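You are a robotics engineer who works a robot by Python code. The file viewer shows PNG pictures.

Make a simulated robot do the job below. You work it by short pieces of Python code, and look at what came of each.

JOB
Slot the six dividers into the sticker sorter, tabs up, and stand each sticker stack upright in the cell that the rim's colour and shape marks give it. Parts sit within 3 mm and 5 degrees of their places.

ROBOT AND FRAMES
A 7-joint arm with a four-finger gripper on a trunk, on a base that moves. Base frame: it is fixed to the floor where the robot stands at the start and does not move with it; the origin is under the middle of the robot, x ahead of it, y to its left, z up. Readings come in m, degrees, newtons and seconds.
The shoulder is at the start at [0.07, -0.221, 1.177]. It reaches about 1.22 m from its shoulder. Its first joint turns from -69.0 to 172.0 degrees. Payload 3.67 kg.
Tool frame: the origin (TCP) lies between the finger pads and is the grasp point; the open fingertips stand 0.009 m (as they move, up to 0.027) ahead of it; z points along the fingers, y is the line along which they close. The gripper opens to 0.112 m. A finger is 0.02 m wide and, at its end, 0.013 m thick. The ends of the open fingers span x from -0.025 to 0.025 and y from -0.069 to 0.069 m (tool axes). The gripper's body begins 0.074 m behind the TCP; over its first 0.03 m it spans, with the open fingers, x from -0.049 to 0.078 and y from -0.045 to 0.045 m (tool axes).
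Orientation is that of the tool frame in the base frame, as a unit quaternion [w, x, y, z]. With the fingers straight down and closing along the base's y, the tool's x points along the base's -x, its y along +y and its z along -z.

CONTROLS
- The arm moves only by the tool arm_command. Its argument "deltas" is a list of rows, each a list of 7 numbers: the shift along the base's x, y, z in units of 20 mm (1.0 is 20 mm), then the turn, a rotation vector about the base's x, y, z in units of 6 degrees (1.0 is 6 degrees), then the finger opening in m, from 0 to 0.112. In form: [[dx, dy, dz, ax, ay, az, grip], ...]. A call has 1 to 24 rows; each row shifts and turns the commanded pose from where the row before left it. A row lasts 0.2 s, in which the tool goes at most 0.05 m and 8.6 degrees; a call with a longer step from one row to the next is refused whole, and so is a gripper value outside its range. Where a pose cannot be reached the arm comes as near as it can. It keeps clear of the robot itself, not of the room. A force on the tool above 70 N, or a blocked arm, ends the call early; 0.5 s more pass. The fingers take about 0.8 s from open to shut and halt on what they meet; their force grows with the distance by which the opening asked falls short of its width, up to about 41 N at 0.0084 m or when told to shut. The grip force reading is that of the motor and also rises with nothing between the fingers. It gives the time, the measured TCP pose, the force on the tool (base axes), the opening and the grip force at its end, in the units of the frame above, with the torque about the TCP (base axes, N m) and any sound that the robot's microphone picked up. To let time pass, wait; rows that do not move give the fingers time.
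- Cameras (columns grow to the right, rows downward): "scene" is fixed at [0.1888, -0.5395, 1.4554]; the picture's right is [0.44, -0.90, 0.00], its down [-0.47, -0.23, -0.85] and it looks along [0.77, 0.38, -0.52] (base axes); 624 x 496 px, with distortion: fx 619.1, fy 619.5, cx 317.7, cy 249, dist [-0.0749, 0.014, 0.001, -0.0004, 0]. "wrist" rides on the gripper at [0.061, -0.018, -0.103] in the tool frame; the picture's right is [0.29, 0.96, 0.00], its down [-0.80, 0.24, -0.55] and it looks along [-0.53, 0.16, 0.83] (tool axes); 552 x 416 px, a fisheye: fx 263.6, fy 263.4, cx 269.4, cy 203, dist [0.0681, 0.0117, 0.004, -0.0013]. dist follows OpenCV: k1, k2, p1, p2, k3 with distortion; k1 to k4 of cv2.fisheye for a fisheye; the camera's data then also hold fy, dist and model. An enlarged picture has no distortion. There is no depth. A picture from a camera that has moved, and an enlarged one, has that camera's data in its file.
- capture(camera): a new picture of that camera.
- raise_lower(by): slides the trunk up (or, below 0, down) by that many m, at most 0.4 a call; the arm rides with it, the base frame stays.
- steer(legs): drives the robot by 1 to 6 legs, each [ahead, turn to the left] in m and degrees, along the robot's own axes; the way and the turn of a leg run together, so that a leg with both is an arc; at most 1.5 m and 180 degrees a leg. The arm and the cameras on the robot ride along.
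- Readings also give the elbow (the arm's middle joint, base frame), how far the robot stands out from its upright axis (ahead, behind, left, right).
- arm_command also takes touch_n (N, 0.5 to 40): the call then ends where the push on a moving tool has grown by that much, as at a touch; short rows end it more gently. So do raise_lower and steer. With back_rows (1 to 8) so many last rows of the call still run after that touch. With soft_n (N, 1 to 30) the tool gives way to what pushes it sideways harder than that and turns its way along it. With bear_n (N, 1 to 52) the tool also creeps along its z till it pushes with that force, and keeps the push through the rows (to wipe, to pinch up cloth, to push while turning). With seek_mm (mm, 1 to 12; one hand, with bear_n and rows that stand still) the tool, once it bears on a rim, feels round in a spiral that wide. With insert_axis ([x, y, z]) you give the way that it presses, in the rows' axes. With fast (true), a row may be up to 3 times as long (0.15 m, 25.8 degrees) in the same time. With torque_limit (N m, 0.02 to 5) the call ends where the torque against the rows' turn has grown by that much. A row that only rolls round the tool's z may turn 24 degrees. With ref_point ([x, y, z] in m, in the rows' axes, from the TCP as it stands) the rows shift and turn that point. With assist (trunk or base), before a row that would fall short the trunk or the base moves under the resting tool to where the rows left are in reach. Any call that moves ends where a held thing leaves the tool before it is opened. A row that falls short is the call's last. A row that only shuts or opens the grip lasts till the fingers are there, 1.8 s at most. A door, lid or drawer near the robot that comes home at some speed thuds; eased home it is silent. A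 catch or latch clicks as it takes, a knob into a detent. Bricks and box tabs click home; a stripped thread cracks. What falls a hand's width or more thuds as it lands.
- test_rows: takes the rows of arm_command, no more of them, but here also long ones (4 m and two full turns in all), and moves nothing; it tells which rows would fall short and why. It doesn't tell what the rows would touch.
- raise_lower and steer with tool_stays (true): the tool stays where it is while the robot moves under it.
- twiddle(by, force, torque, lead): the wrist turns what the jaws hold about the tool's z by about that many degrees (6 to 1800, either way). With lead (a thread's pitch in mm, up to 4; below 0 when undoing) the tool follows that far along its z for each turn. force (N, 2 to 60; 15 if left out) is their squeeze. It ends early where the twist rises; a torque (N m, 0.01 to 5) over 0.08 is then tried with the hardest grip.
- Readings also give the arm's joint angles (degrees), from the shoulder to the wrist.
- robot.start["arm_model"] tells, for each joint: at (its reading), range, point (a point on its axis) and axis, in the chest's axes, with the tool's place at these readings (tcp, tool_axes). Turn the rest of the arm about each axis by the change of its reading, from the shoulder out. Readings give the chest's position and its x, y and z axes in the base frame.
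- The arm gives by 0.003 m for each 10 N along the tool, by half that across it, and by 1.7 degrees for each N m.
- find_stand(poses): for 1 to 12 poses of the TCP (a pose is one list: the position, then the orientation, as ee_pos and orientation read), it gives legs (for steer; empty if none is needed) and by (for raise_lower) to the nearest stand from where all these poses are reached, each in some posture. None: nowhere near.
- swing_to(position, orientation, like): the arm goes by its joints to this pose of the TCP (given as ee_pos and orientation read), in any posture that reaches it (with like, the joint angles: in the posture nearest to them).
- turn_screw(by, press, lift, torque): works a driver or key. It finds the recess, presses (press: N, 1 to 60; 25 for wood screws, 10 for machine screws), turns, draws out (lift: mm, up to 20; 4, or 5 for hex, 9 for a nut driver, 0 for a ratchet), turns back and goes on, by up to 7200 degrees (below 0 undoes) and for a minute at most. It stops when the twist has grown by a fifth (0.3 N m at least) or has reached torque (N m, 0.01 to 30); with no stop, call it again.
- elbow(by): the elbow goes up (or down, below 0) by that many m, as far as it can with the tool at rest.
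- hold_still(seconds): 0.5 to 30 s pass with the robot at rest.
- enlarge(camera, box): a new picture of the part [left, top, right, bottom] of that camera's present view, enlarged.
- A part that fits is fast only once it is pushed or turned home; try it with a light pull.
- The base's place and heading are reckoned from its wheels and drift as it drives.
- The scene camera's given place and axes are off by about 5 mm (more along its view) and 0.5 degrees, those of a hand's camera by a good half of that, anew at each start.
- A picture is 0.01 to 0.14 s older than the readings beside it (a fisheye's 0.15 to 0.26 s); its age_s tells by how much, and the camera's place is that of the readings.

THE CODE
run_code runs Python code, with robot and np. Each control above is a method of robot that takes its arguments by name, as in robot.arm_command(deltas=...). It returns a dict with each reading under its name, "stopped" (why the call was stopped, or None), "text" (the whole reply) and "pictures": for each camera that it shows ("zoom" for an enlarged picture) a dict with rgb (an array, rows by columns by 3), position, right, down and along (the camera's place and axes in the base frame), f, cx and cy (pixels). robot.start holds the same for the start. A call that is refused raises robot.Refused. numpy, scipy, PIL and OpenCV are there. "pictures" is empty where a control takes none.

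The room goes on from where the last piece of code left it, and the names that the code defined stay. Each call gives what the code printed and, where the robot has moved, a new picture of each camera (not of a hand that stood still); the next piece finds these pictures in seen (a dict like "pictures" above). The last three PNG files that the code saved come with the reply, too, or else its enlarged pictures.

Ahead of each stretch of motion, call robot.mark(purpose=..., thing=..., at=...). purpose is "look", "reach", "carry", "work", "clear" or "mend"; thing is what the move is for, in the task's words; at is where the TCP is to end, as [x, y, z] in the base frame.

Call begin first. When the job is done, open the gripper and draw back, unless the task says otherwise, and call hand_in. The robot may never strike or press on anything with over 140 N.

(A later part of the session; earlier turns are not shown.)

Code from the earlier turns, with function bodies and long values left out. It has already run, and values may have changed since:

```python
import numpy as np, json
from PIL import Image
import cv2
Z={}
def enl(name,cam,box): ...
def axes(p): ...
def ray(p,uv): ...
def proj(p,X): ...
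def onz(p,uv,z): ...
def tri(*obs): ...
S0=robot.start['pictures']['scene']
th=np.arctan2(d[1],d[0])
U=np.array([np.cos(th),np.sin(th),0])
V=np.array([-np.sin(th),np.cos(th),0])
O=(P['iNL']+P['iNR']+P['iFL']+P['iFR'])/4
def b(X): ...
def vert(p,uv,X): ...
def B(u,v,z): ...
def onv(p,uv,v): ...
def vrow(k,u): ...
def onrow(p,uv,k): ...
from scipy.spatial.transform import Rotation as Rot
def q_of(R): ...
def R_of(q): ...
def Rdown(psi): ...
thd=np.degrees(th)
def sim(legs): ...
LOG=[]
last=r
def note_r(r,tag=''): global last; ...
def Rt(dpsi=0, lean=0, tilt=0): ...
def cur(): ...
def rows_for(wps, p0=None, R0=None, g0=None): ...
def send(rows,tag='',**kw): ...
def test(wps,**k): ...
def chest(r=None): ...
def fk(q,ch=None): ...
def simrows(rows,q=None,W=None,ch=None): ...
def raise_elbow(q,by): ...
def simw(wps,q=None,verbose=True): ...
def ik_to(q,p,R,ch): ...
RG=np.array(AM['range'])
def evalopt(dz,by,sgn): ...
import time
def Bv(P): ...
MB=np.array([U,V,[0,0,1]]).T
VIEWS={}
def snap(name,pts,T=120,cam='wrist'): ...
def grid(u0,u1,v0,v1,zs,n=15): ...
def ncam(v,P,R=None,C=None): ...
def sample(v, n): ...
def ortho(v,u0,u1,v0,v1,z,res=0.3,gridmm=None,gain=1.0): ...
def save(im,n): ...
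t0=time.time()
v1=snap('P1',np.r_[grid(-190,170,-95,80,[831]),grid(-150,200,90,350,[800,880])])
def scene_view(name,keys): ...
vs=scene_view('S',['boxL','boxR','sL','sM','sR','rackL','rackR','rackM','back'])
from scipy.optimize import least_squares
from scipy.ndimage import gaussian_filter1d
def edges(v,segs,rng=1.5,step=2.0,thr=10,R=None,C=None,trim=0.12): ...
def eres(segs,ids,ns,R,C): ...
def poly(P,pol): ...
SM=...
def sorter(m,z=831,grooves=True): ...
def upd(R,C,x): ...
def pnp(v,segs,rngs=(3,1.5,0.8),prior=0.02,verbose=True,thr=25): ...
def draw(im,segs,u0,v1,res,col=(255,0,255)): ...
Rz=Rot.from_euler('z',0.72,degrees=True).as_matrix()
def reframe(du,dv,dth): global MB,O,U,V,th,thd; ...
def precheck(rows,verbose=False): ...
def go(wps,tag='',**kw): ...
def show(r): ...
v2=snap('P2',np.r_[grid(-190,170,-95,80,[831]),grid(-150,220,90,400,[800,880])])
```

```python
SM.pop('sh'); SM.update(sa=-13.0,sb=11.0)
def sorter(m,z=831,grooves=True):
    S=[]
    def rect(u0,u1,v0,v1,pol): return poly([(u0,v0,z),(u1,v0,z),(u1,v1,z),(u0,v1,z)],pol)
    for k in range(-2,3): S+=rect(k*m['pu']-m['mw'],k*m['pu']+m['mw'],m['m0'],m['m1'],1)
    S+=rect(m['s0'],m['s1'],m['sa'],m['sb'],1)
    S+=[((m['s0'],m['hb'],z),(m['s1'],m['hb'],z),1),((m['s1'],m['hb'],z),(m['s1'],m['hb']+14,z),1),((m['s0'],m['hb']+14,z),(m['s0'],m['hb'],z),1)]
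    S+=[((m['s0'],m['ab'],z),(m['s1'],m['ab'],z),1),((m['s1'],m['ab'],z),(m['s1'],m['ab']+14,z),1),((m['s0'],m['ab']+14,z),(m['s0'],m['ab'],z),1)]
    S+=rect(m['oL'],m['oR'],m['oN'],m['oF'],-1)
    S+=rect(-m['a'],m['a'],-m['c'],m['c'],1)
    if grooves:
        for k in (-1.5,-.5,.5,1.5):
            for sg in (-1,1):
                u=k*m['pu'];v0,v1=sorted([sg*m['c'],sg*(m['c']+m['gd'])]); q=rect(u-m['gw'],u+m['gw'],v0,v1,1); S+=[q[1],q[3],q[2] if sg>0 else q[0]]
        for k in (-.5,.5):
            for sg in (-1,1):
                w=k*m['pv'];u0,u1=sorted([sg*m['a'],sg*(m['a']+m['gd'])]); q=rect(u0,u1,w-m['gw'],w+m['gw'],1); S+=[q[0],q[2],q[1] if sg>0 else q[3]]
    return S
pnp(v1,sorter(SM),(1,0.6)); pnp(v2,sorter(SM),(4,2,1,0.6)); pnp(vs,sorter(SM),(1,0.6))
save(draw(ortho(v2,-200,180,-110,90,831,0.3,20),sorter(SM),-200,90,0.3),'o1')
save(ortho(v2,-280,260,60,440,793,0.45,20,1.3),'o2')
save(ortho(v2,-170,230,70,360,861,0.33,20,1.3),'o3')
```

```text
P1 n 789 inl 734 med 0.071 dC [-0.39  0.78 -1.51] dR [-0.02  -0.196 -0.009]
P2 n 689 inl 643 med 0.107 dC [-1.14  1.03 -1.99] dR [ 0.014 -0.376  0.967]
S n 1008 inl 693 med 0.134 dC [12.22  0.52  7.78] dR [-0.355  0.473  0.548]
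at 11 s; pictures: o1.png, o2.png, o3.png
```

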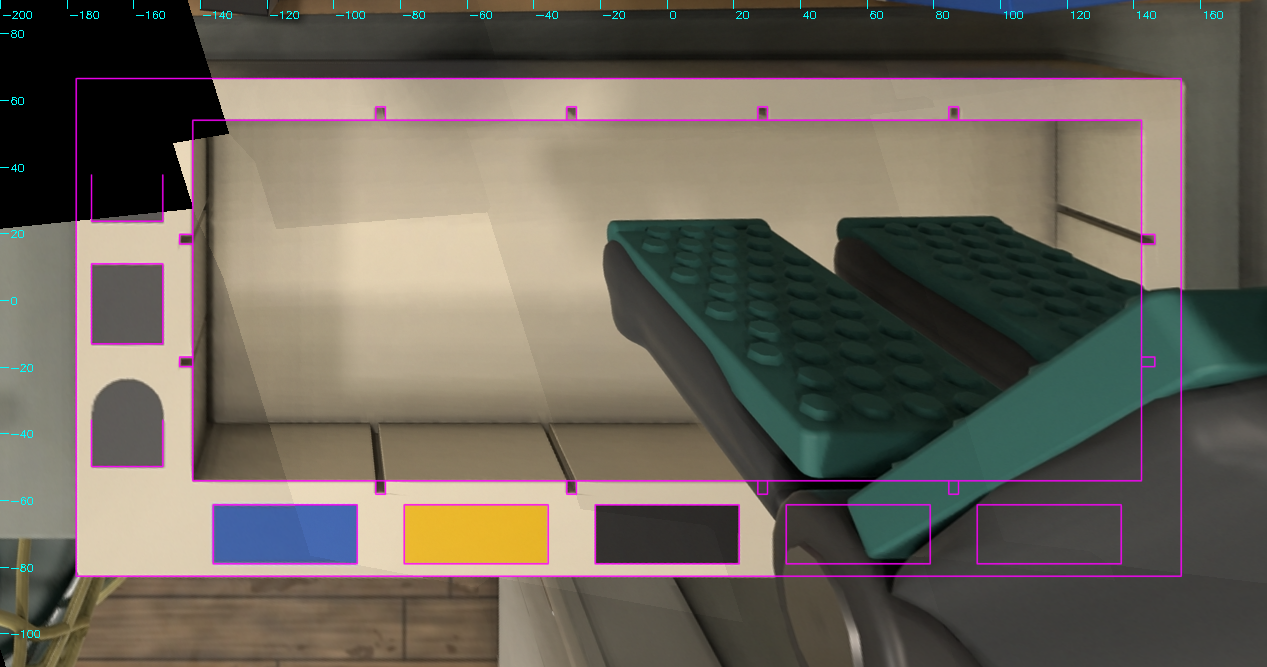

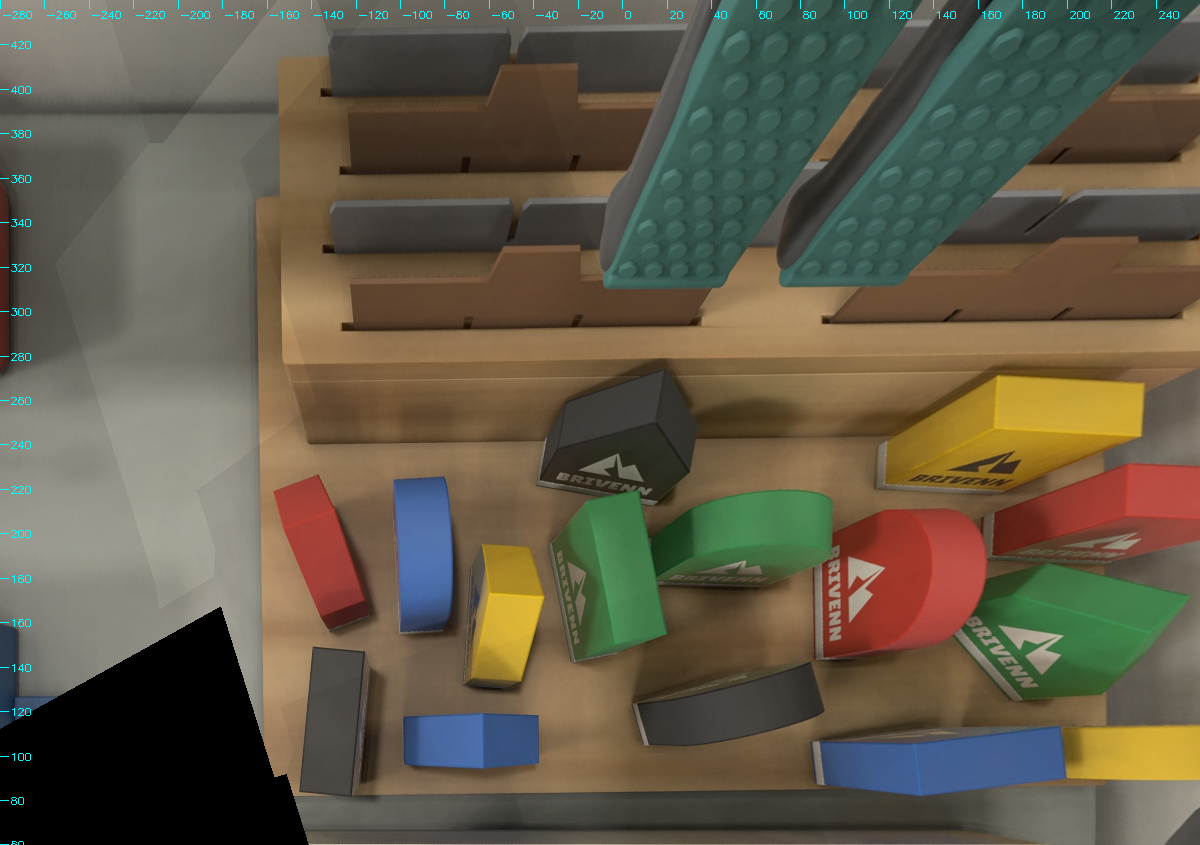

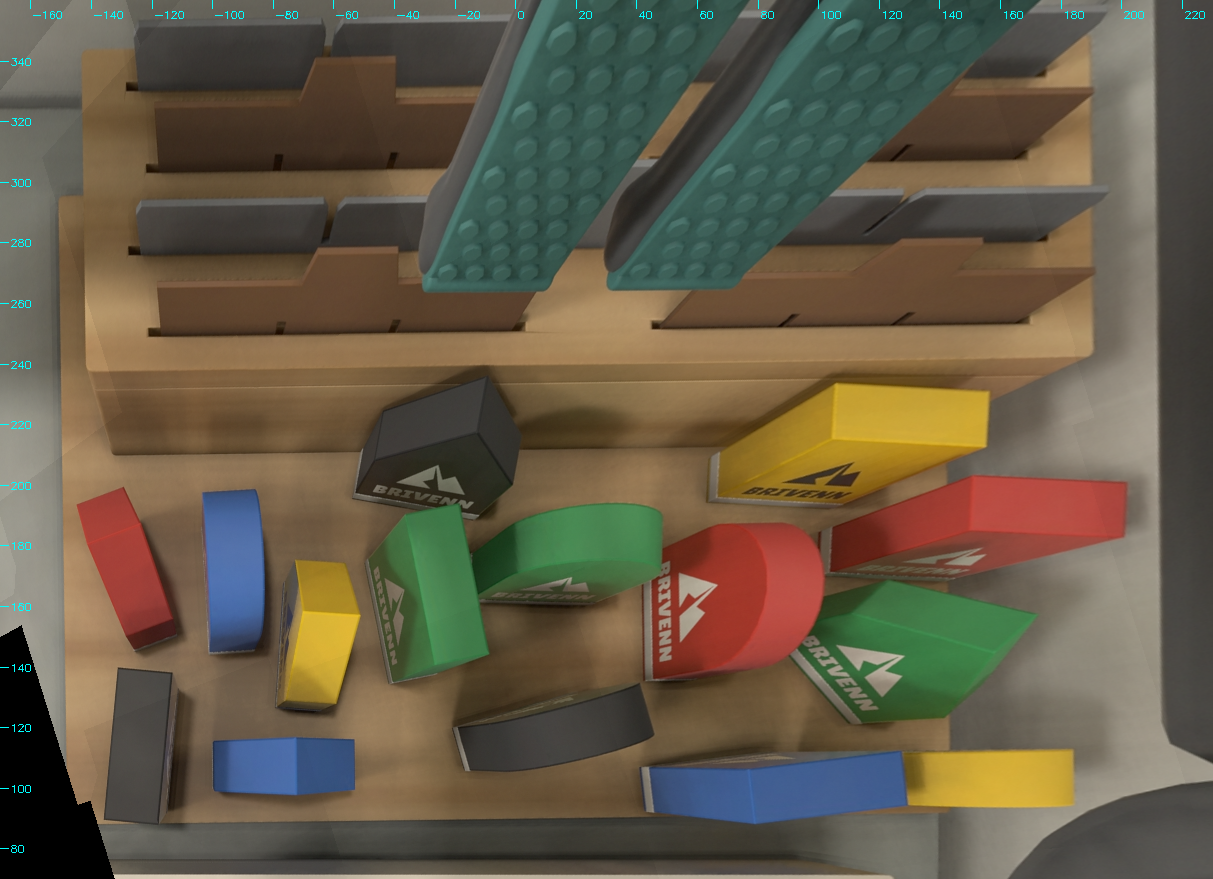

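```python
def view_from(name,keys,r):
    t=[Z[k] for k in keys]; v=dict(name=name,tiles=t,raw=t[0],r=r,Rn=MB.T@axes(t[0]),Cn=b(t[0]['position'])); v['R']=v['Rn'].copy(); v['C']=v['Cn'].copy(); VIEWS[name]=v; return v
va=view_from('P1pre',['w2a','w2b'],LOG[1][1]); pnp(va,sorter(SM),(3,2,1,0.6))
vb=view_from('P0',['w1a'],LOG[0][1]); pnp(vb,sorter(SM),(6,4,2,1.2),prior=0.3,thr=15)
for tag,r in LOG:
    w=r['pictures'].get('wrist') if r['pictures'] else None
    p,R,_,_=fk(r['joint angles'],chest(r)); Rr=R_of(r['orientation'])
    print(tag,'fk-read',np.round(b(p)-b(r['ee_pos']),2),np.round(np.degrees(Rot.from_matrix(MB.T@R@Rr.T@MB).as_rotvec()),2))
for v in (vb,va,v1,v2):
    Rr=MB.T@R_of(v['r']['orientation']); print(v['name'],'mount',np.round(Rr.T@(v['Cn']-b(v['r']['ee_pos'])),2),np.round(Rot.from_matrix(Rr.T@v['Rn']).as_euler('ZYX',degrees=True),2))
print(v2['raw']['position'],v2['tiles'][3]['position'],v2['raw']['right'],v2['tiles'][3]['right'],seen['wrist']['right'],last['pictures']['wrist']['right'],last['pictures']['wrist']['position'])
```

```text
P1pre n 754 inl 645 med 0.066 dC [-0.49  1.98 -1.75] dR [-0.176 -0.182  0.044]
P0 n 577 inl 500 med 0.114 dC [-11.9    2.03   2.25] dR [ 0.023 -0.332 -0.024]
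drive fk-read [ 0.13 -0.64 -0.22] [ 0.11 -0.12 -0.13]
P1 fk-read [-0.65 -1.3   1.24] [ 0.1  -0.08 -0.01]
elbow fk-read [-0.52 -1.1   1.18] [ 0.01 -0.09 -0.1 ]
P2 fk-read [-0.17  0.23 -0.17] [-0.04 -0.08 -0.  ]
P0 mount [  62.36  -17.8  -100.63] [ 73.36  -0.05 -33.77]
P1pre mount [  64.43  -17.98 -104.38] [ 73.31   0.06 -33.58]
P1 mount [  64.22  -17.78 -104.55] [ 73.33   0.02 -33.51]
P2 mount [  61.89  -18.24 -103.6 ] [ 73.39  -0.07 -33.65]
Traceback (most recent call last):
  File "code25", line 12, in <module>
    print(v2['raw']['position'],v2['tiles'][3]['position'],v2['raw']['right'],v2['tiles'][3]['right'],seen['wrist']['right'],last['pictures']['wrist']['right'],last['pictures']['wrist']['position'])
                                                                                                                             ~~~~~~~~~~~~~~~~^^^^^^^^^
KeyError: 'wrist'
at 11 s; pictures: none, as the robot has not moved
```

```python
print(v2['raw']['age_s'],[t['age_s'] for t in v2['tiles']][:5])
r=robot.hold_still(seconds=0.5); note_r(r,'P2hold'); show(r)
v2b=snap('P2b',np.r_[grid(-190,170,-95,80,[831]),grid(-150,220,90,350,[800,880])]);print(len(v2b['tiles']))
pnp(v2b,sorter(SM),(4,2,1,0.6)); print(v2b['Cn'],v2['Cn'],v2b['C'],v2['C'])
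save(ortho(v2b,-170,230,70,360,861,0.5,20,1.3),'o3')
```

```text
0.219 [0.219, 0.219, 0.219, 0.219, 0.219]
t 11.6 b [-41.7 125.5 984.9] yaw,lean,tilt [-0.02  0.21  0.1 ] F [ 0.  -0.4 -0.6] T [ 0.   -0.03  0.01] gap 0.1117 0.1 elb [  33. -229. 1525.] q [141  25  22 112 132  46 -74] stop None ['mean force: [0.27, -0.02, 0.07]']
21
P2b n 698 inl 636 med 0.111 dC [-1.78  3.46 -1.1 ] dR [ 0.06  -0.242 -0.025]
[-102.3917  107.4041 1088.2   ] [-102.9338  107.847  1088.9   ] [-104.1705  110.8677 1087.1014] [-104.0755  108.88   1086.9133]
at 12 s; pictures: scene, wrist, o3.png
```

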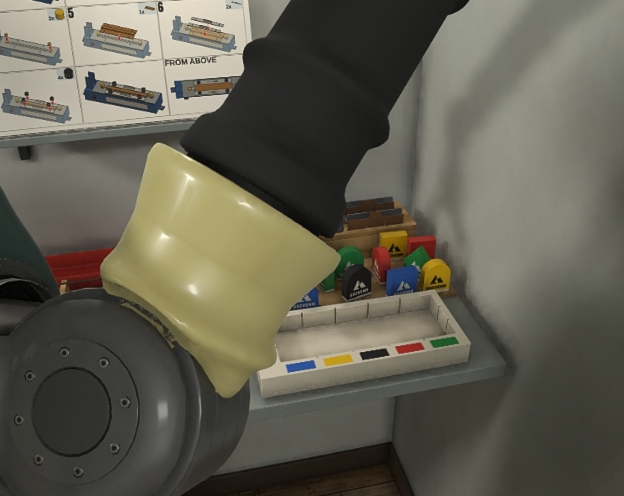

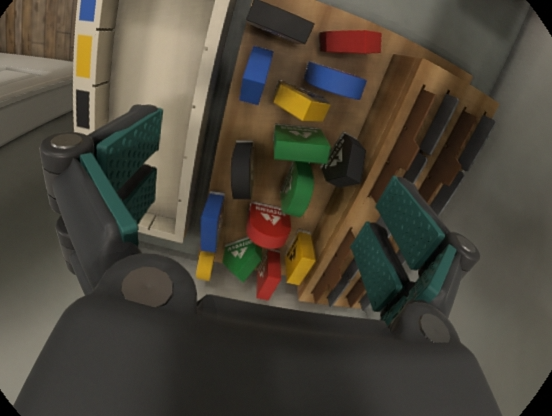

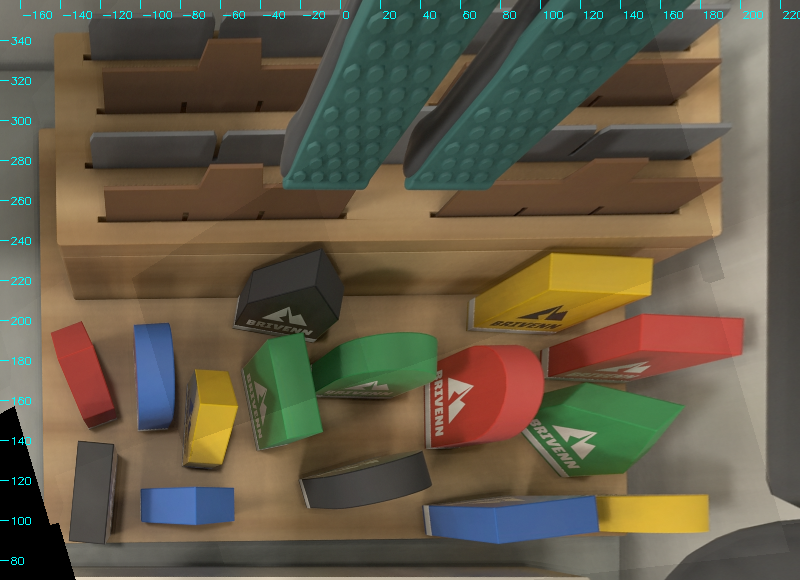

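```python
sc=56/57.3; ZR=838.0
for k in SM: SM[k]*=sc
for v in VIEWS.values(): v['C']=(v['C']-[0,0,831])*sc+[0,0,ZR]
_sorter=sorter
def sorter(m=None,z=None,grooves=True): return _sorter(m or SM,z or ZR,grooves)
def bundle(views,fixed=('pu',),rng=0.7):
    keys=[k for k in SM if k not in fixed]; obs=[edges(v,sorter(SM),rng,thr=25) for v in views]
    def f(x):
        m=dict(SM); m.update({k:SM[k]+x[i] for i,k in enumerate(keys)}); S=sorter(m)
        return np.concatenate([eres(S,*obs[j],*upd(v['R'],v['C'],x[len(keys)+6*j:][:6]))*(0.5 if v['name']=='S' else 1) for j,v in enumerate(views)]+[0.01*x])
    s=least_squares(f,np.zeros(len(keys)+6*len(views)),loss='cauchy',f_scale=0.1)
    for i,k in enumerate(keys): SM[k]+=s.x[i]
    for j,v in enumerate(views): v['R'],v['C']=upd(v['R'],v['C'],s.x[len(keys)+6*j:][:6])
    print({k:round(float(x),2) for k,x in SM.items()},np.median(abs(s.fun)))
vs['tiles']=[Z[k] for k in ['boxL','boxR','sL','sM','sR','rackL','rackR','rackM','back']]
for i in range(2): bundle([v1,v2b,va,vs])
for v in (vb,va,v1,v2b,vs): pnp(v,sorter(),(1,0.6))
```

```text
{'pu': 56.0, 'pv': 35.89, 'a': 138.98, 'c': 52.93, 'mw': 20.98, 'm0': -77.0, 'm1': -59.74, 's0': -168.49, 's1': -147.35, 'gw': 1.34, 'gd': 3.51, 'oL': -172.95, 'oR': 151.05, 'oN': -80.91, 'oF': 65.0, 'hb': 22.87, 'ab': -48.9, 'sa': -12.92, 'sb': 10.67} 0.027780765834506838
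{'pu': 56.0, 'pv': 35.91, 'a': 138.97, 'c': 52.94, 'mw': 20.98, 'm0': -77.01, 'm1': -59.75, 's0': -168.48, 's1': -147.34, 'gw': 1.34, 'gd': 3.49, 'oL': -172.95, 'oR': 151.13, 'oN': -80.92, 'oF': 65.01, 'hb': 22.86, 'ab': -48.9, 'sa': -12.92, 'sb': 10.66} 0.027354763261012494
P0 n 559 inl 539 med 0.08 dC [1.13 2.13 0.65] dR [ 0.086 -0.283 -0.001]
P1pre n 741 inl 733 med 0.02 dC [ 3.11  1.35 -1.51] dR [ 0.099 -0.267  0.046]
P1 n 769 inl 762 med 0.014 dC [ 3.25  0.79 -1.26] dR [ 0.135 -0.264 -0.011]
P2b n 705 inl 636 med 0.042 dC [ 0.77  1.08 -0.66] dR [-0.021 -0.234 -0.015]
S n 987 inl 797 med 0.066 dC [16.47 16.84 -1.03] dR [-0.273  0.403  0.478]
at 12 s; pictures: none, as the robot has not moved
```

```python
from scipy.spatial import ConvexHull
KD=dict(W=50.5,T=18.0,Hs=55.0,He=41.0,Hh=66.0,Ha=63.0,Hr=38.0,zb=808.0)
def profile(shape,d):
    w=d['W']/2
    if shape=='sq': return [(-w,0),(w,0),(w,d['Hs']),(-w,d['Hs'])]
    if shape=='ho': return [(-w,0),(w,0),(w,d['He']),(0,d['Hh']),(-w,d['He'])]
    return [(-w,0),(w,0)]+[(w*np.cos(t),d['Hr']+(d['Ha']-d['Hr'])*np.sin(t)) for t in np.linspace(0,np.pi,17)]
def stack_pts(shape,pose,d):
    u,v,a=pose[:3]; z0=pose[3] if len(pose)>3 else d['zb']; c,s=np.cos(np.radians(a)),np.sin(np.radians(a)); pr=np.array(profile(shape,d))
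    return [np.c_[u+c*pr[:,0]-s*y,v+s*pr[:,0]+c*y,z0+pr[:,1]] for y in (-d['T']/2,d['T']/2)]
def stack_segs(shape,pose,d):
    F,K=stack_pts(shape,pose,d); n=len(F); S=[]
    for P in (F,K): S+=[(P[i],P[(i+1)%n],0) for i in range(1,n)]
    S+=[(F[i],K[i],0) for i in (range(2,n) if shape!='ar' else [])]
    return S
def hull(P): return ConvexHull(P).equations
def boxh(u0,u1,v0,v1,z0,z1): return hull(np.array([[u,v,z] for u in (u0,u1) for v in (v0,v1) for z in (z0,z1)],float))
def blocked(C,P,hulls,eps=0.6):
    D=P-C; bl=np.zeros(len(P),bool)
    for E in hulls:
        num=-(E[:,:3]@C+E[:,3]+eps); den=D@E[:,:3].T
        with np.errstate(divide='ignore',invalid='ignore'): t=num/den
        tin=np.where(den<0,t,-np.inf).max(1); tout=np.where(den>0,t,np.inf).min(1)
        bl|=(tin<tout)&(tin<1)&(tout>0)
    return bl
def foot(segs,ids,ns,R,C):
    A=np.array([s[0] for s in segs],float)[ids]; D=np.array([s[1] for s in segs],float)[ids]-A; d=np.c_[ns,np.ones(len(ns))]@R.T
    w=np.cross(d,np.cross(D,d)); t=((C-A)*w).sum(1)/(D*w).sum(1); return A+t[:,None]*D
ST={'k_sq':(-124,114,85),'r_ho':(-130,176,109),'b_ar':(-93,173,92),'y_ho':(-62,156,87),'g_sq':(-23,168,101),'b_ho':(-73,107,0),'k_ar':(28,121,16),'k_ho':(-13,224,-9),'g_ar':(35,185,0),'r_ar':(90,168,90),'y_sq':(134,226,-2),'r_sq':(181,196,-2),'g_ho':(158,150,-42),'b_sq':(107,101,6),'y_ar':(167,103,0)}
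ST={k:np.array([p[0]*sc,p[1]*sc,p[2]]) for k,p in ST.items()}
def persp(v,center,half,W=1000,up=(0,0,1),gain=1.2):
    # virtual pinhole picture from the view's own place
    zc=np.array(center,float)-v['C']; dist=np.linalg.norm(zc); zc/=dist; xc=np.cross(zc,up); xc/=np.linalg.norm(xc); yc=np.cross(zc,xc); Rv=np.array([xc,yc,zc]).T
    H=int(W*half[1]/half[0]); f=W/2/(half[0]/dist); xx,yy=np.meshgrid(np.arange(W)-W/2,np.arange(H)-H/2)
    d=np.c_[xx.ravel()/f,yy.ravel()/f,np.ones(W*H)]@Rv.T@v['R']; n=d[:,:2]/np.maximum(d[:,2:],1e-3)
    im=sample(v,n.reshape(H,W,2)); im=np.ascontiguousarray(np.clip(255*(im/255)**(1/gain),0,255).astype(np.uint8))
    def pj(P): c=(np.atleast_2d(P)-v['C'])@Rv; return c[:,:2]/c[:,2:]*f+[W/2,H/2]
    def unp(xy): d=Rv@np.array([(xy[0]-W/2)/f,(xy[1]-H/2)/f,1]); return v['C'].copy(),d/np.linalg.norm(d)
    return im,pj,unp
def overlay(im,pj,v,segs,hulls=(),col=(255,0,255),step=1.5):
    for s in segs:
        A,Bq=np.array(s[0],float),np.array(s[1],float); P=A+np.linspace(0,1,max(2,int(np.linalg.norm(Bq-A)/step)))[:,None]*(Bq-A)
        P=P[~blocked(v['C'],P,hulls)]
        for x,y in (pj(P) if len(P) else []): cv2.circle(im,(int(round(x*16)),int(round(y*16))),12,col,-1,cv2.LINE_AA,4)
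    return im
def allhulls(): return [hull(np.vstack(stack_pts(k[2:],p,KD))) for k,p in ST.items()]+[boxh(-173,151,-81,65,800,838)]
def allsegs(): return sum([stack_segs(k[2:],p,KD) for k,p in ST.items()],[])
im,pj,_=persp(v2b,(0,165,840),(190,110),1300,up=(0,1,0)); save(overlay(im,pj,v2b,allsegs(),allhulls()),'a1')
im,pj,_=persp(vs,(25,165,840),(190,80),1300); save(overlay(im,pj,vs,allsegs(),allhulls()),'a2')
```

```text
at 12 s; pictures: a1.png, a2.png
```

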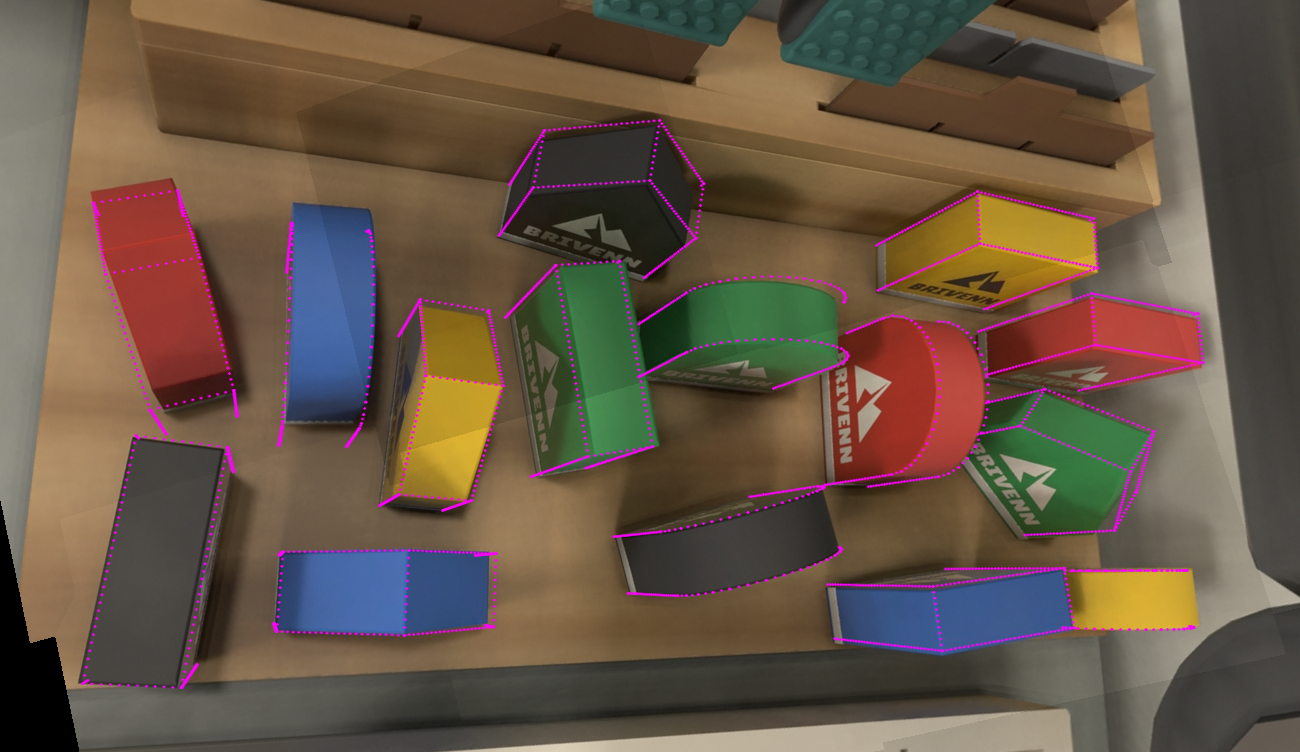

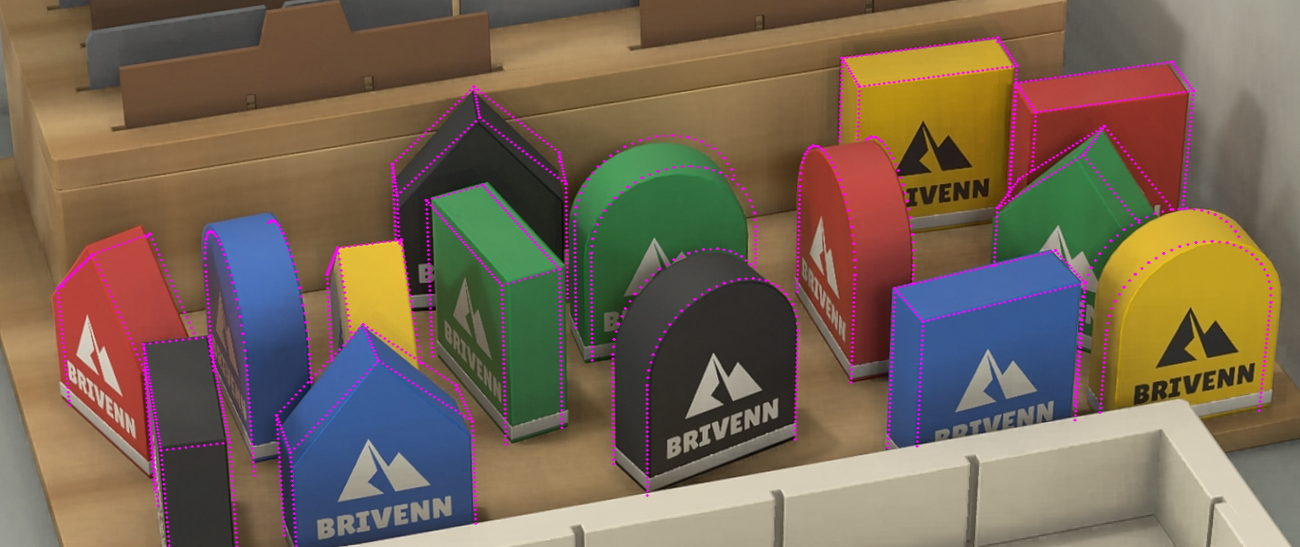

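```python
ST['r_ho']+=[-1,4,0];ST['b_ar']+=[0,5,0];ST['y_ar']+=[3,0,0];ST['g_ar']+=[-2,-1,0]
def vis_edges(v,segs,hulls,rng,thr=6,step=2.0):
    ids,ns=edges(v,segs,rng,thr=thr,step=step)
    if len(ids)==0: return ids,ns
    P=foot(segs,ids,ns,v['R'],v['C']); ok=~blocked(v['C'],P,hulls,eps=0.05)
    return ids[ok],ns[ok]
def fit_stacks(views,rngs,freeKD=(),freeviews=(),names=None):
    names=names or list(ST)
    for rg in rngs:
        H=allhulls()
        obs={(k,j):vis_edges(v,stack_segs(k[2:],ST[k],KD),H,rg) for k in names for j,v in enumerate(views)}
        n=len(names); nk=len(freeKD)
        so={v['name']:edges(v,sorter(),0.6,thr=25) for v in freeviews}; SS=sorter()
        def f(x):
            d=dict(KD); d.update({k:KD[k]+x[3*n+i] for i,k in enumerate(freeKD)}); out=[]
            cams={v['name']:(v['R'],v['C']) for v in views}
            for j,v in enumerate(freeviews):
                cams[v['name']]=upd(v['R'],v['C'],x[3*n+nk+6*j:][:6]); out.append(eres(SS,*so[v['name']],*cams[v['name']]))
            for i,k in enumerate(names):
                S=stack_segs(k[2:],ST[k]+x[3*i:3*i+3],d)
                for j,v in enumerate(views):
                    if len(obs[k,j][0]): out.append(eres(S,*obs[k,j],*cams[v['name']]))
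            return np.concatenate(out+[0.02*x])
        s=least_squares(f,np.zeros(3*n+nk+6*len(freeviews)),loss='cauchy',f_scale=max(0.15,rg/5),max_nfev=15)
        for i,k in enumerate(names): ST[k]=ST[k]+s.x[3*i:3*i+3]
        for i,k in enumerate(freeKD): KD[k]+=s.x[3*n+i]
        for j,v in enumerate(freeviews): v['R'],v['C']=upd(v['R'],v['C'],s.x[3*n+nk+6*j:][:6])
        print(rg,np.round(np.median(abs(s.fun)),3),{k:round(float(x),2) for k,x in KD.items()})
fit_stacks([v2b,vs],(3,2.5),('W','T','Hs','He','Hh','Ha','Hr'))
fit_stacks([v1,v2b,vs],(1.5,0.9),('W','T','Hs','He','Hh','Ha','Hr'),[vs,v2b,v1])
for k,p in ST.items(): print(k,np.round(p,1))
im,pj,_=persp(v2b,(0,165,840),(190,110),1300,up=(0,1,0)); save(overlay(im,pj,v2b,allsegs(),allhulls()),'a1')
im,pj,_=persp(vs,(25,165,840),(190,80),1300); save(overlay(im,pj,vs,allsegs(),allhulls()),'a2')
```

```text
3 0.118 {'W': 50.01, 'T': 18.06, 'Hs': 55.9, 'He': 36.03, 'Hh': 66.01, 'Ha': 61.96, 'Hr': 37.29, 'zb': 808.0}
2.5 0.103 {'W': 50.02, 'T': 18.05, 'Hs': 55.89, 'He': 36.03, 'Hh': 66.02, 'Ha': 61.96, 'Hr': 37.31, 'zb': 808.0}
1.5 0.067 {'W': 49.99, 'T': 18.03, 'Hs': 56.05, 'He': 36.14, 'Hh': 66.19, 'Ha': 62.06, 'Hr': 37.51, 'zb': 808.0}
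0.9 0.057 {'W': 49.98, 'T': 18.03, 'Hs': 56.07, 'He': 36.14, 'Hh': 66.17, 'Ha': 62.04, 'Hr': 37.44, 'zb': 808.0}
k_sq [-121.8  111.3   84.6]
r_ho [-128.3  177.2  110.5]
b_ar [-90.5 174.9  93.2]
y_ho [-60.6 152.3  86. ]
g_sq [-21.  164.  101.4]
b_ho [-71.6 104.8   0.7]
k_ar [ 27.4 118.2  16.3]
k_ho [-13.6 217.6 -10.3]
g_ar [ 31.5 179.2  -1.5]
r_ar [ 87.3 164.   90.7]
y_sq [129.6 218.8  -3. ]
r_sq [174.5 189.3  -2.6]
g_ho [152.3 146.  -48.2]
b_sq [103.2  97.9   6.9]
y_ar [166.8 100.9   1.5]
at 12 s; pictures: a1.png, a2.png
```

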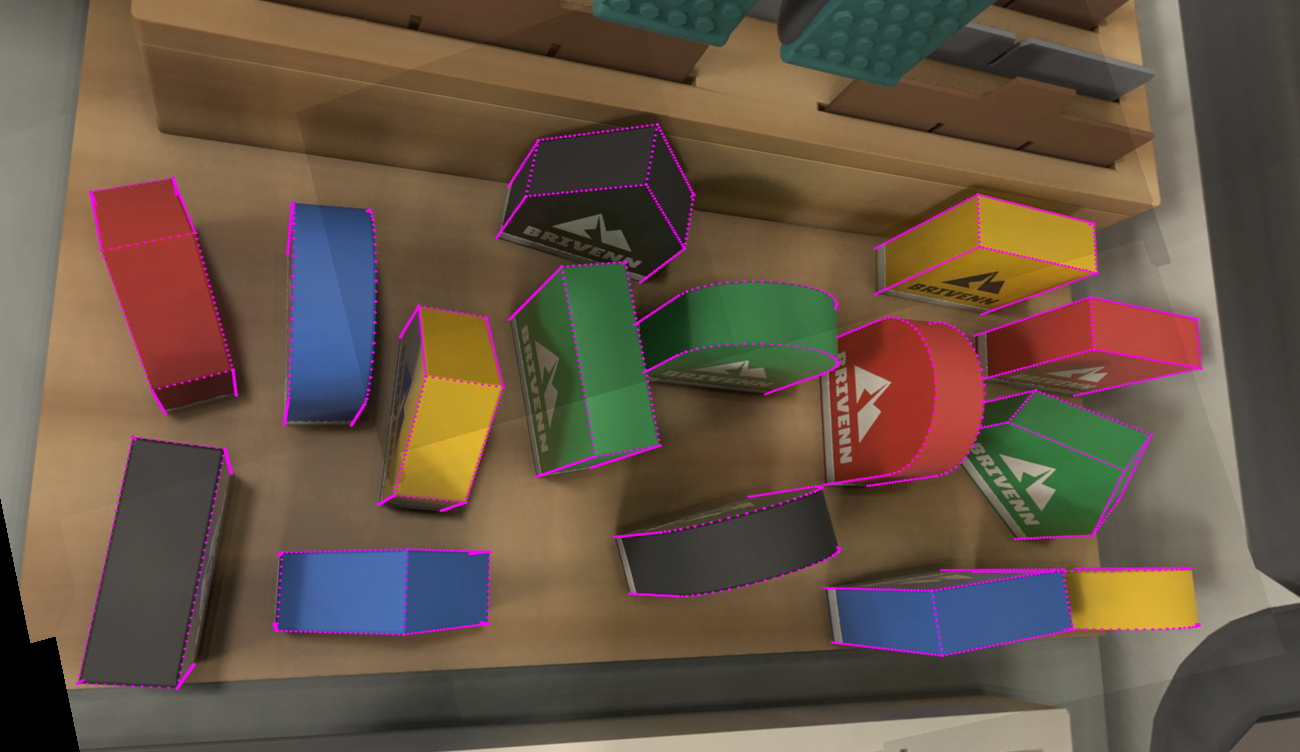

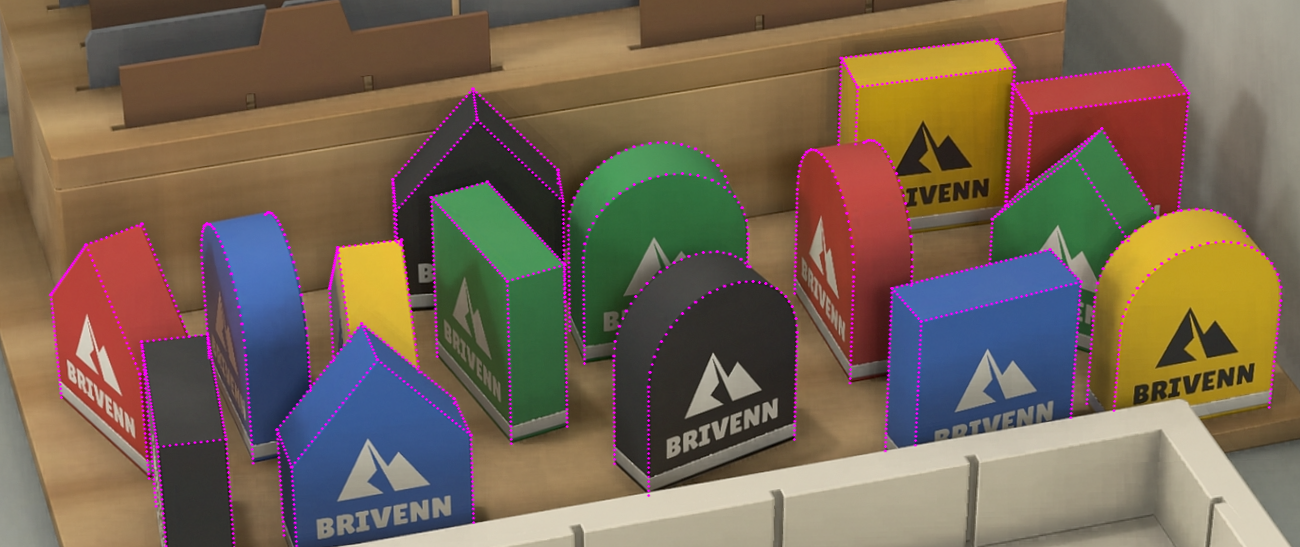

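```python
KD.update(W=50.0,T=18.0,Hs=56.0,He=36.0,Hh=66.0,Ha=62.0,Hr=37.0)
DD=dict(t=2.0,Ls=112.4,Ll=284.4,sb=14.0,st=11.0,lb=20.0,lt=17.0,hs=12.0,hl=12.0,H=30.0,nw=1.35,ch=2.5)
def div_outline(kind,d):
    # local x along, z=0 at body top; list of 2D segments
    if kind=='b':
        h=d['Ls']/2; P=[(-h,-d['H']),(-h,0),(-d['sb'],0),(-d['st'],d['hs']),(d['st'],d['hs']),(d['sb'],0),(h,0),(h,-d['H'])]
    else:
        h=d['Ll']/2; c=d['ch']; n=d['nw']; P=[(-h,-d['H']),(-h,-c),(-h+c,0)]
        def notch(x): return [(x-n-c,0),(x-n,-c),(x-n,-15),(x+n,-15),(x+n,-c),(x+n+c,0)]
        P+=notch(-84)+notch(-28)+[(-d['lb'],0),(-d['lt'],d['hl']),(d['lt'],d['hl']),(d['lb'],0)]+notch(28)+notch(84)+[(h-c,0),(h,-c),(h,-d['H'])]
    return np.array(P,float)
def div_T(p): return Rot.from_euler('ZYX',[p[3],p[5] if len(p)>5 else 0,p[4]],degrees=True).as_matrix(),np.array(p[:3],float)
def div_segs(kind,p,d,C=None):
    P=div_outline(kind,d); R,t=div_T(p); S=[]
    for y in (-d['t']/2,d['t']/2):
        Q=np.c_[P[:,0],np.full(len(P),y),P[:,1]]@R.T+t
        S+=[(Q[i],Q[i+1],0) for i in range(len(Q)-1)]
    return S
def div_hulls(kind,p,d):
    R,t=div_T(p); h=(d['Ls'] if kind=='b' else d['Ll'])/2; bb,tt,hh=(d['sb'],d['st'],d['hs']) if kind=='b' else (d['lb'],d['lt'],d['hl']); H=[]
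    parts=[[(-bb,-1),(bb,-1),(tt,hh),(-tt,hh)]]
    if kind=='b': parts+=[[(-h,-d['H']),(h,-d['H']),(h,0),(-h,0)]]
    else:
        xs=[-h-d['nw'],-84,-28,28,84,h+d['nw']]; c=d['ch']
        for a,e in zip(xs[:-1],xs[1:]):
            a+=d['nw'];e-=d['nw']; parts.append([(a,-d['H']),(e,-d['H']),(e,-c),(e-c,0),(a+c,0),(a,-c)])
    for P in parts: H.append(hull(np.array([[x,y,z] for x,z in P for y in (-d['t']/2,d['t']/2)])@R.T+t))
    return H
RK=dict(u=23.3,v=286.5,a=1.05,z=868.0,L=162.0,D=52.0)
def rack_pts(r,z):
    c,s=np.cos(np.radians(r['a'])),np.sin(np.radians(r['a']))
    return [np.array([r['u']+c*x-s*y,r['v']+s*x+c*y,z]) for x,y in [(-r['L'],-r['D']),(r['L'],-r['D']),(r['L'],r['D']),(-r['L'],r['D'])]]
def rack_segs(r):
    T=rack_pts(r,r['z']);Bo=rack_pts(r,808); return poly(T,0)+[(T[i],Bo[i],0) for i in range(4)]+[(Bo[0],Bo[1],0),(Bo[3],Bo[0],0)]
def rack_hull(): return hull(np.array(rack_pts(RK,RK['z'])+rack_pts(RK,800)))
DV={'b1':[-57,246.5,887,1.05,0],'b2':[104,249.5,887,1.05,0],'g1':[23.5,274,887,1.05,0],'b3':[-58,298.5,887,1.05,0],'b4':[103,301.5,887,1.05,0],'g2':[22.5,326,887,1.05,0]}
DV={k:np.array(p,float) for k,p in DV.items()}
def dhulls(): return sum([div_hulls(k[0],p,DD) for k,p in DV.items()],[])
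def dsegs(): return sum([div_segs(k[0],p,DD) for k,p in DV.items()],[])
def showrack(v,n,c=(22,285,875),half=(175,70),up=(0,0,1)):
    im,pj,_=persp(v,c,half,1400,up); save(overlay(im,pj,v,dsegs()+rack_segs(RK),allhulls()+dhulls()+[rack_hull()],step=2.5),n)
showrack(vs,'a1',half=(175,50));showrack(v2b,'a2',half=(200,130),up=(0,1,0.5))
```

```text
at 12 s; pictures: a1.png, a2.png
```

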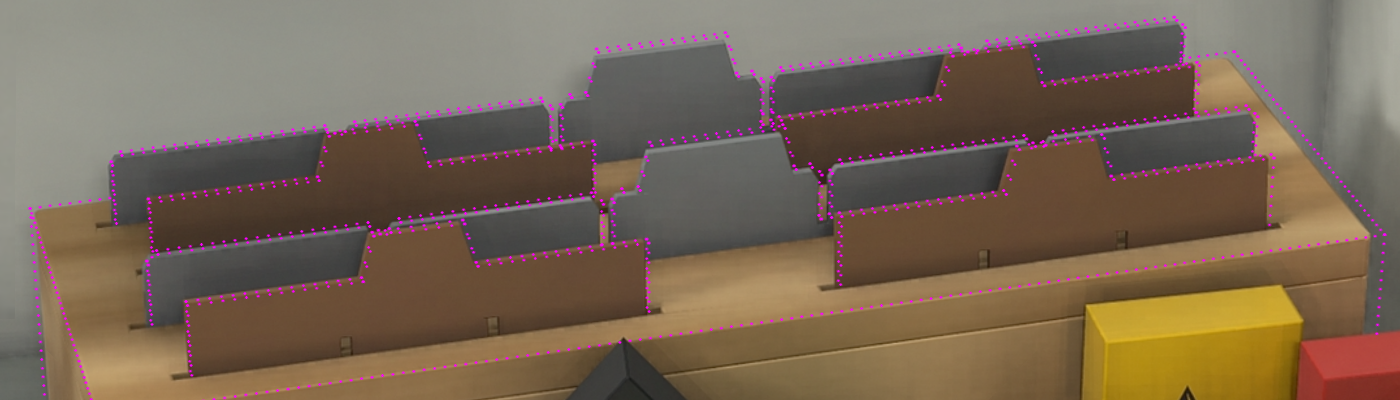

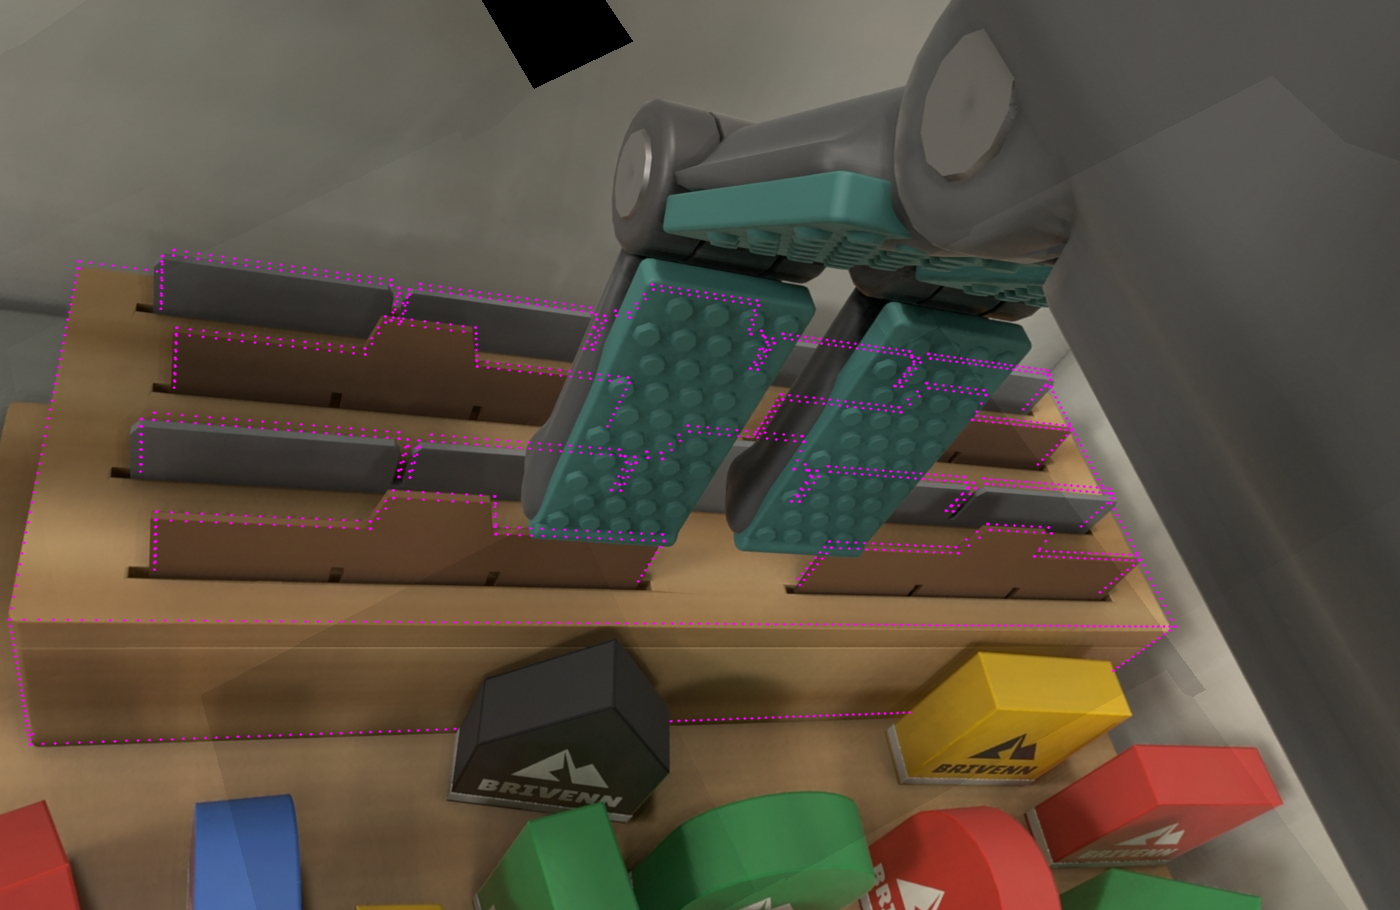

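```python
for k in ('g1','g2'): DV[k]+=[-1.3,-0.3,-1,0,0]
def fit_rack(views,rngs,freeDD=(),names=None,fitrk=True):
    names=names or list(DV)
    for rg in rngs:
        H=allhulls()+dhulls()+[rack_hull()]
        obs={(k,j):vis_edges(v,div_segs(k[0],DV[k],DD),H,rg,thr=5,step=1.5) for k in names for j,v in enumerate(views)}
        ro=[vis_edges(v,rack_segs(RK),H,rg*1.5,thr=5) for v in views]; n=len(names); nk=len(freeDD); rk=list(RK) if fitrk else []
        def f(x):
            d=dict(DD); d.update({k:DD[k]+x[4*n+i] for i,k in enumerate(freeDD)}); r=dict(RK); r.update({k:RK[k]+x[4*n+nk+i] for i,k in enumerate(rk)}); out=[]
            for i,k in enumerate(names):
                S=div_segs(k[0],DV[k]+np.r_[x[4*i:4*i+4],0],d)
                out+=[eres(S,*obs[k,j],v['R'],v['C']) for j,v in enumerate(views) if len(obs[k,j][0])]
            out+=[eres(rack_segs(r),*ro[j],v['R'],v['C']) for j,v in enumerate(views) if len(ro[j][0])]
            return np.concatenate(out+[0.05*x])
        s=least_squares(f,np.zeros(4*n+nk+len(rk)),loss='cauchy',f_scale=max(0.12,rg/5),max_nfev=20)
        for i,k in enumerate(names): DV[k]=DV[k]+np.r_[s.x[4*i:4*i+4],0]
        for i,k in enumerate(freeDD): DD[k]+=s.x[4*n+i]
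        for i,k in enumerate(rk): RK[k]+=s.x[4*n+nk+i]
        print(rg,np.round(np.median(abs(s.fun)),3))
    print({k:round(float(x),2) for k,x in DD.items()},{k:round(float(x),2) for k,x in RK.items()})
    for k in names: print(k,np.round(DV[k],2))
fit_rack([vs,v2b,v1],(1.5,1.0,0.6),('Ls','Ll','sb','st','lb','lt','hs','hl','nw','ch'))
showrack(vs,'a1',half=(175,50))
fa=robot.enlarge(camera='wrist',box=[85,95,205,245])['pictures']['zoom']; fb=robot.enlarge(camera='wrist',box=[335,170,465,325])['pictures']['zoom']
save(fa['rgb'],'fa');save(fb['rgb'],'fb')
```

```text
1.5 0.194
1.0 0.147
0.6 0.102
{'t': 2.0, 'Ls': 112.3, 'Ll': 284.3, 'sb': 14.02, 'st': 11.36, 'lb': 19.99, 'lt': 16.93, 'hs': 12.32, 'hl': 11.02, 'H': 30.0, 'nw': 1.31, 'ch': 2.32} {'u': 21.52, 'v': 284.27, 'a': 0.78, 'z': 868.44, 'L': 159.92, 'D': 51.32}
b1 [-57.94 245.71 888.04   0.79   0.  ]
b2 [102.18 247.94 888.02   0.95   0.  ]
g1 [ 21.79 271.61 887.9    1.36   0.  ]
b3 [-58.58 297.97 887.91   0.81   0.  ]
b4 [101.57 300.34 887.84   0.92   0.  ]
g2 [ 21.09 322.75 887.82   0.83   0.  ]
at 12 s; pictures: a1.png, fa.png, fb.png
```

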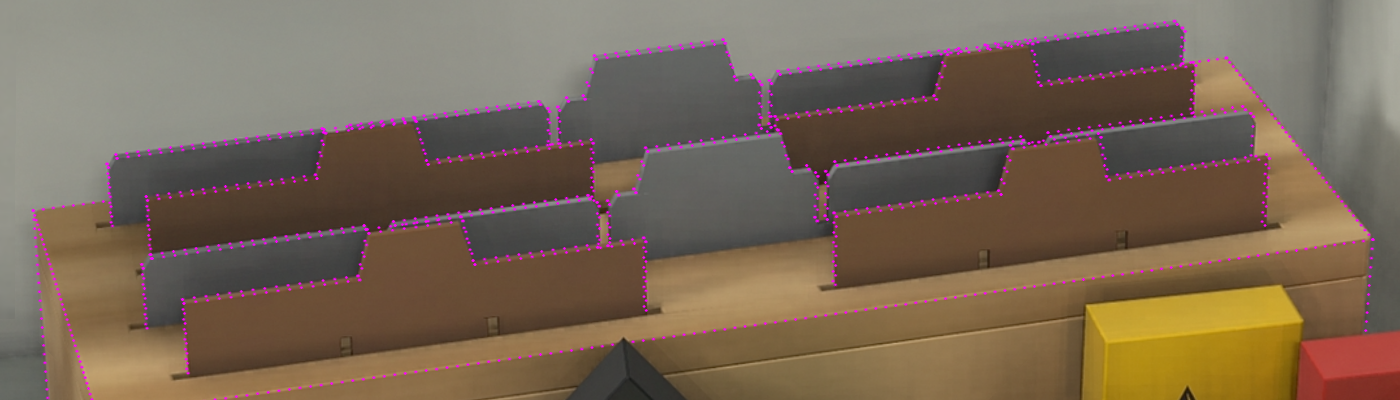

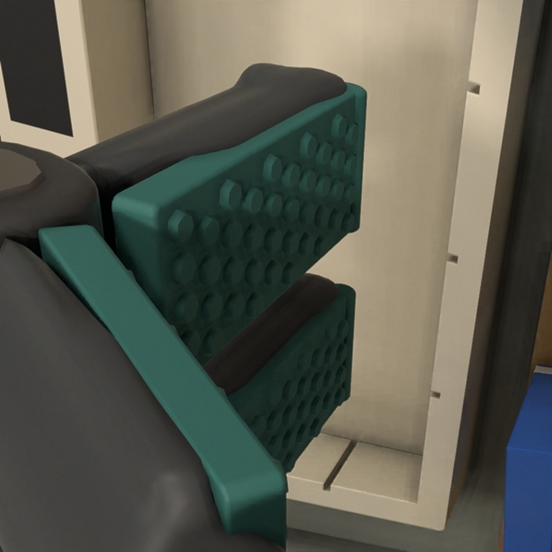

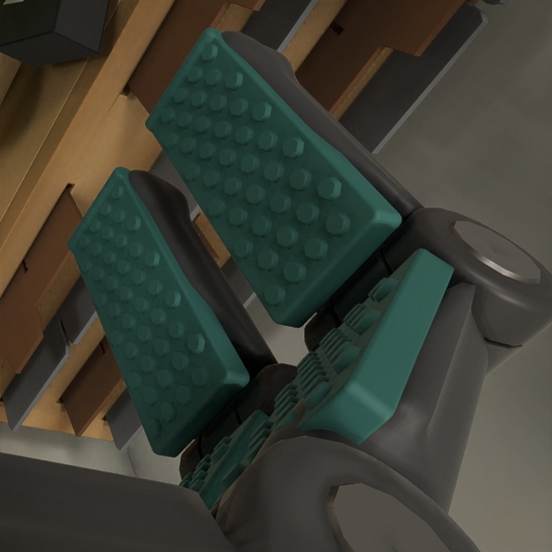

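```python
DV['g1'][1]=271.0;DV['g1'][3]=0.85
Rm0=Rot.from_matrix([ (MB.T@R_of(v['r']['orientation'])).T@v['Rn'] for v in (vb,va,v1,v2,v2b)]).mean().as_matrix()
Rtb0=MB.T@Rt()
print(Rot.from_matrix(Rm0).as_euler('ZYX',degrees=True))
HE=dict(R=Rtb0.T@Rot.from_rotvec(np.radians([-0.03,-0.25,0])).as_matrix()@Rtb0@Rm0,C=np.array([62.5,-17.9,-103.5]))
vf=dict(name='fing',tiles=[fa,fb],R=HE['R'],C=HE['C'])
def padim(v,y,res=0.08,x0=-32,x1=32,z0=-40,z1=18):
    xx,zz=np.meshgrid(np.arange(x0,x1,res),np.arange(z0,z1,res))
    im=sample(v,ncam(v,np.c_[xx.ravel(),np.full(xx.size,y),zz.ravel()]).reshape(*xx.shape,2))
    im=np.ascontiguousarray(np.clip(im*2,0,255).astype(np.uint8))
    for x in range(x0+2,x1,5): cv2.line(im,(int((x-x0)/res),0),(int((x-x0)/res),10),(255,255,0),1); cv2.putText(im,str(x),(int((x-x0)/res),22),0,0.4,(255,255,0),1)
    for z in range(z0,z1,5): cv2.line(im,(0,int((z-z0)/res)),(10,int((z-z0)/res)),(255,255,0),1); cv2.putText(im,str(z),(12,int((z-z0)/res)+4),0,0.4,(255,255,0),1)
    return im
save(np.hstack([padim(vf,-55.85),padim(vf,55.85)]),'pads')
```

```text
[ 73.3405   0.0136 -33.6206]
at 12 s; pictures: pads.png
```

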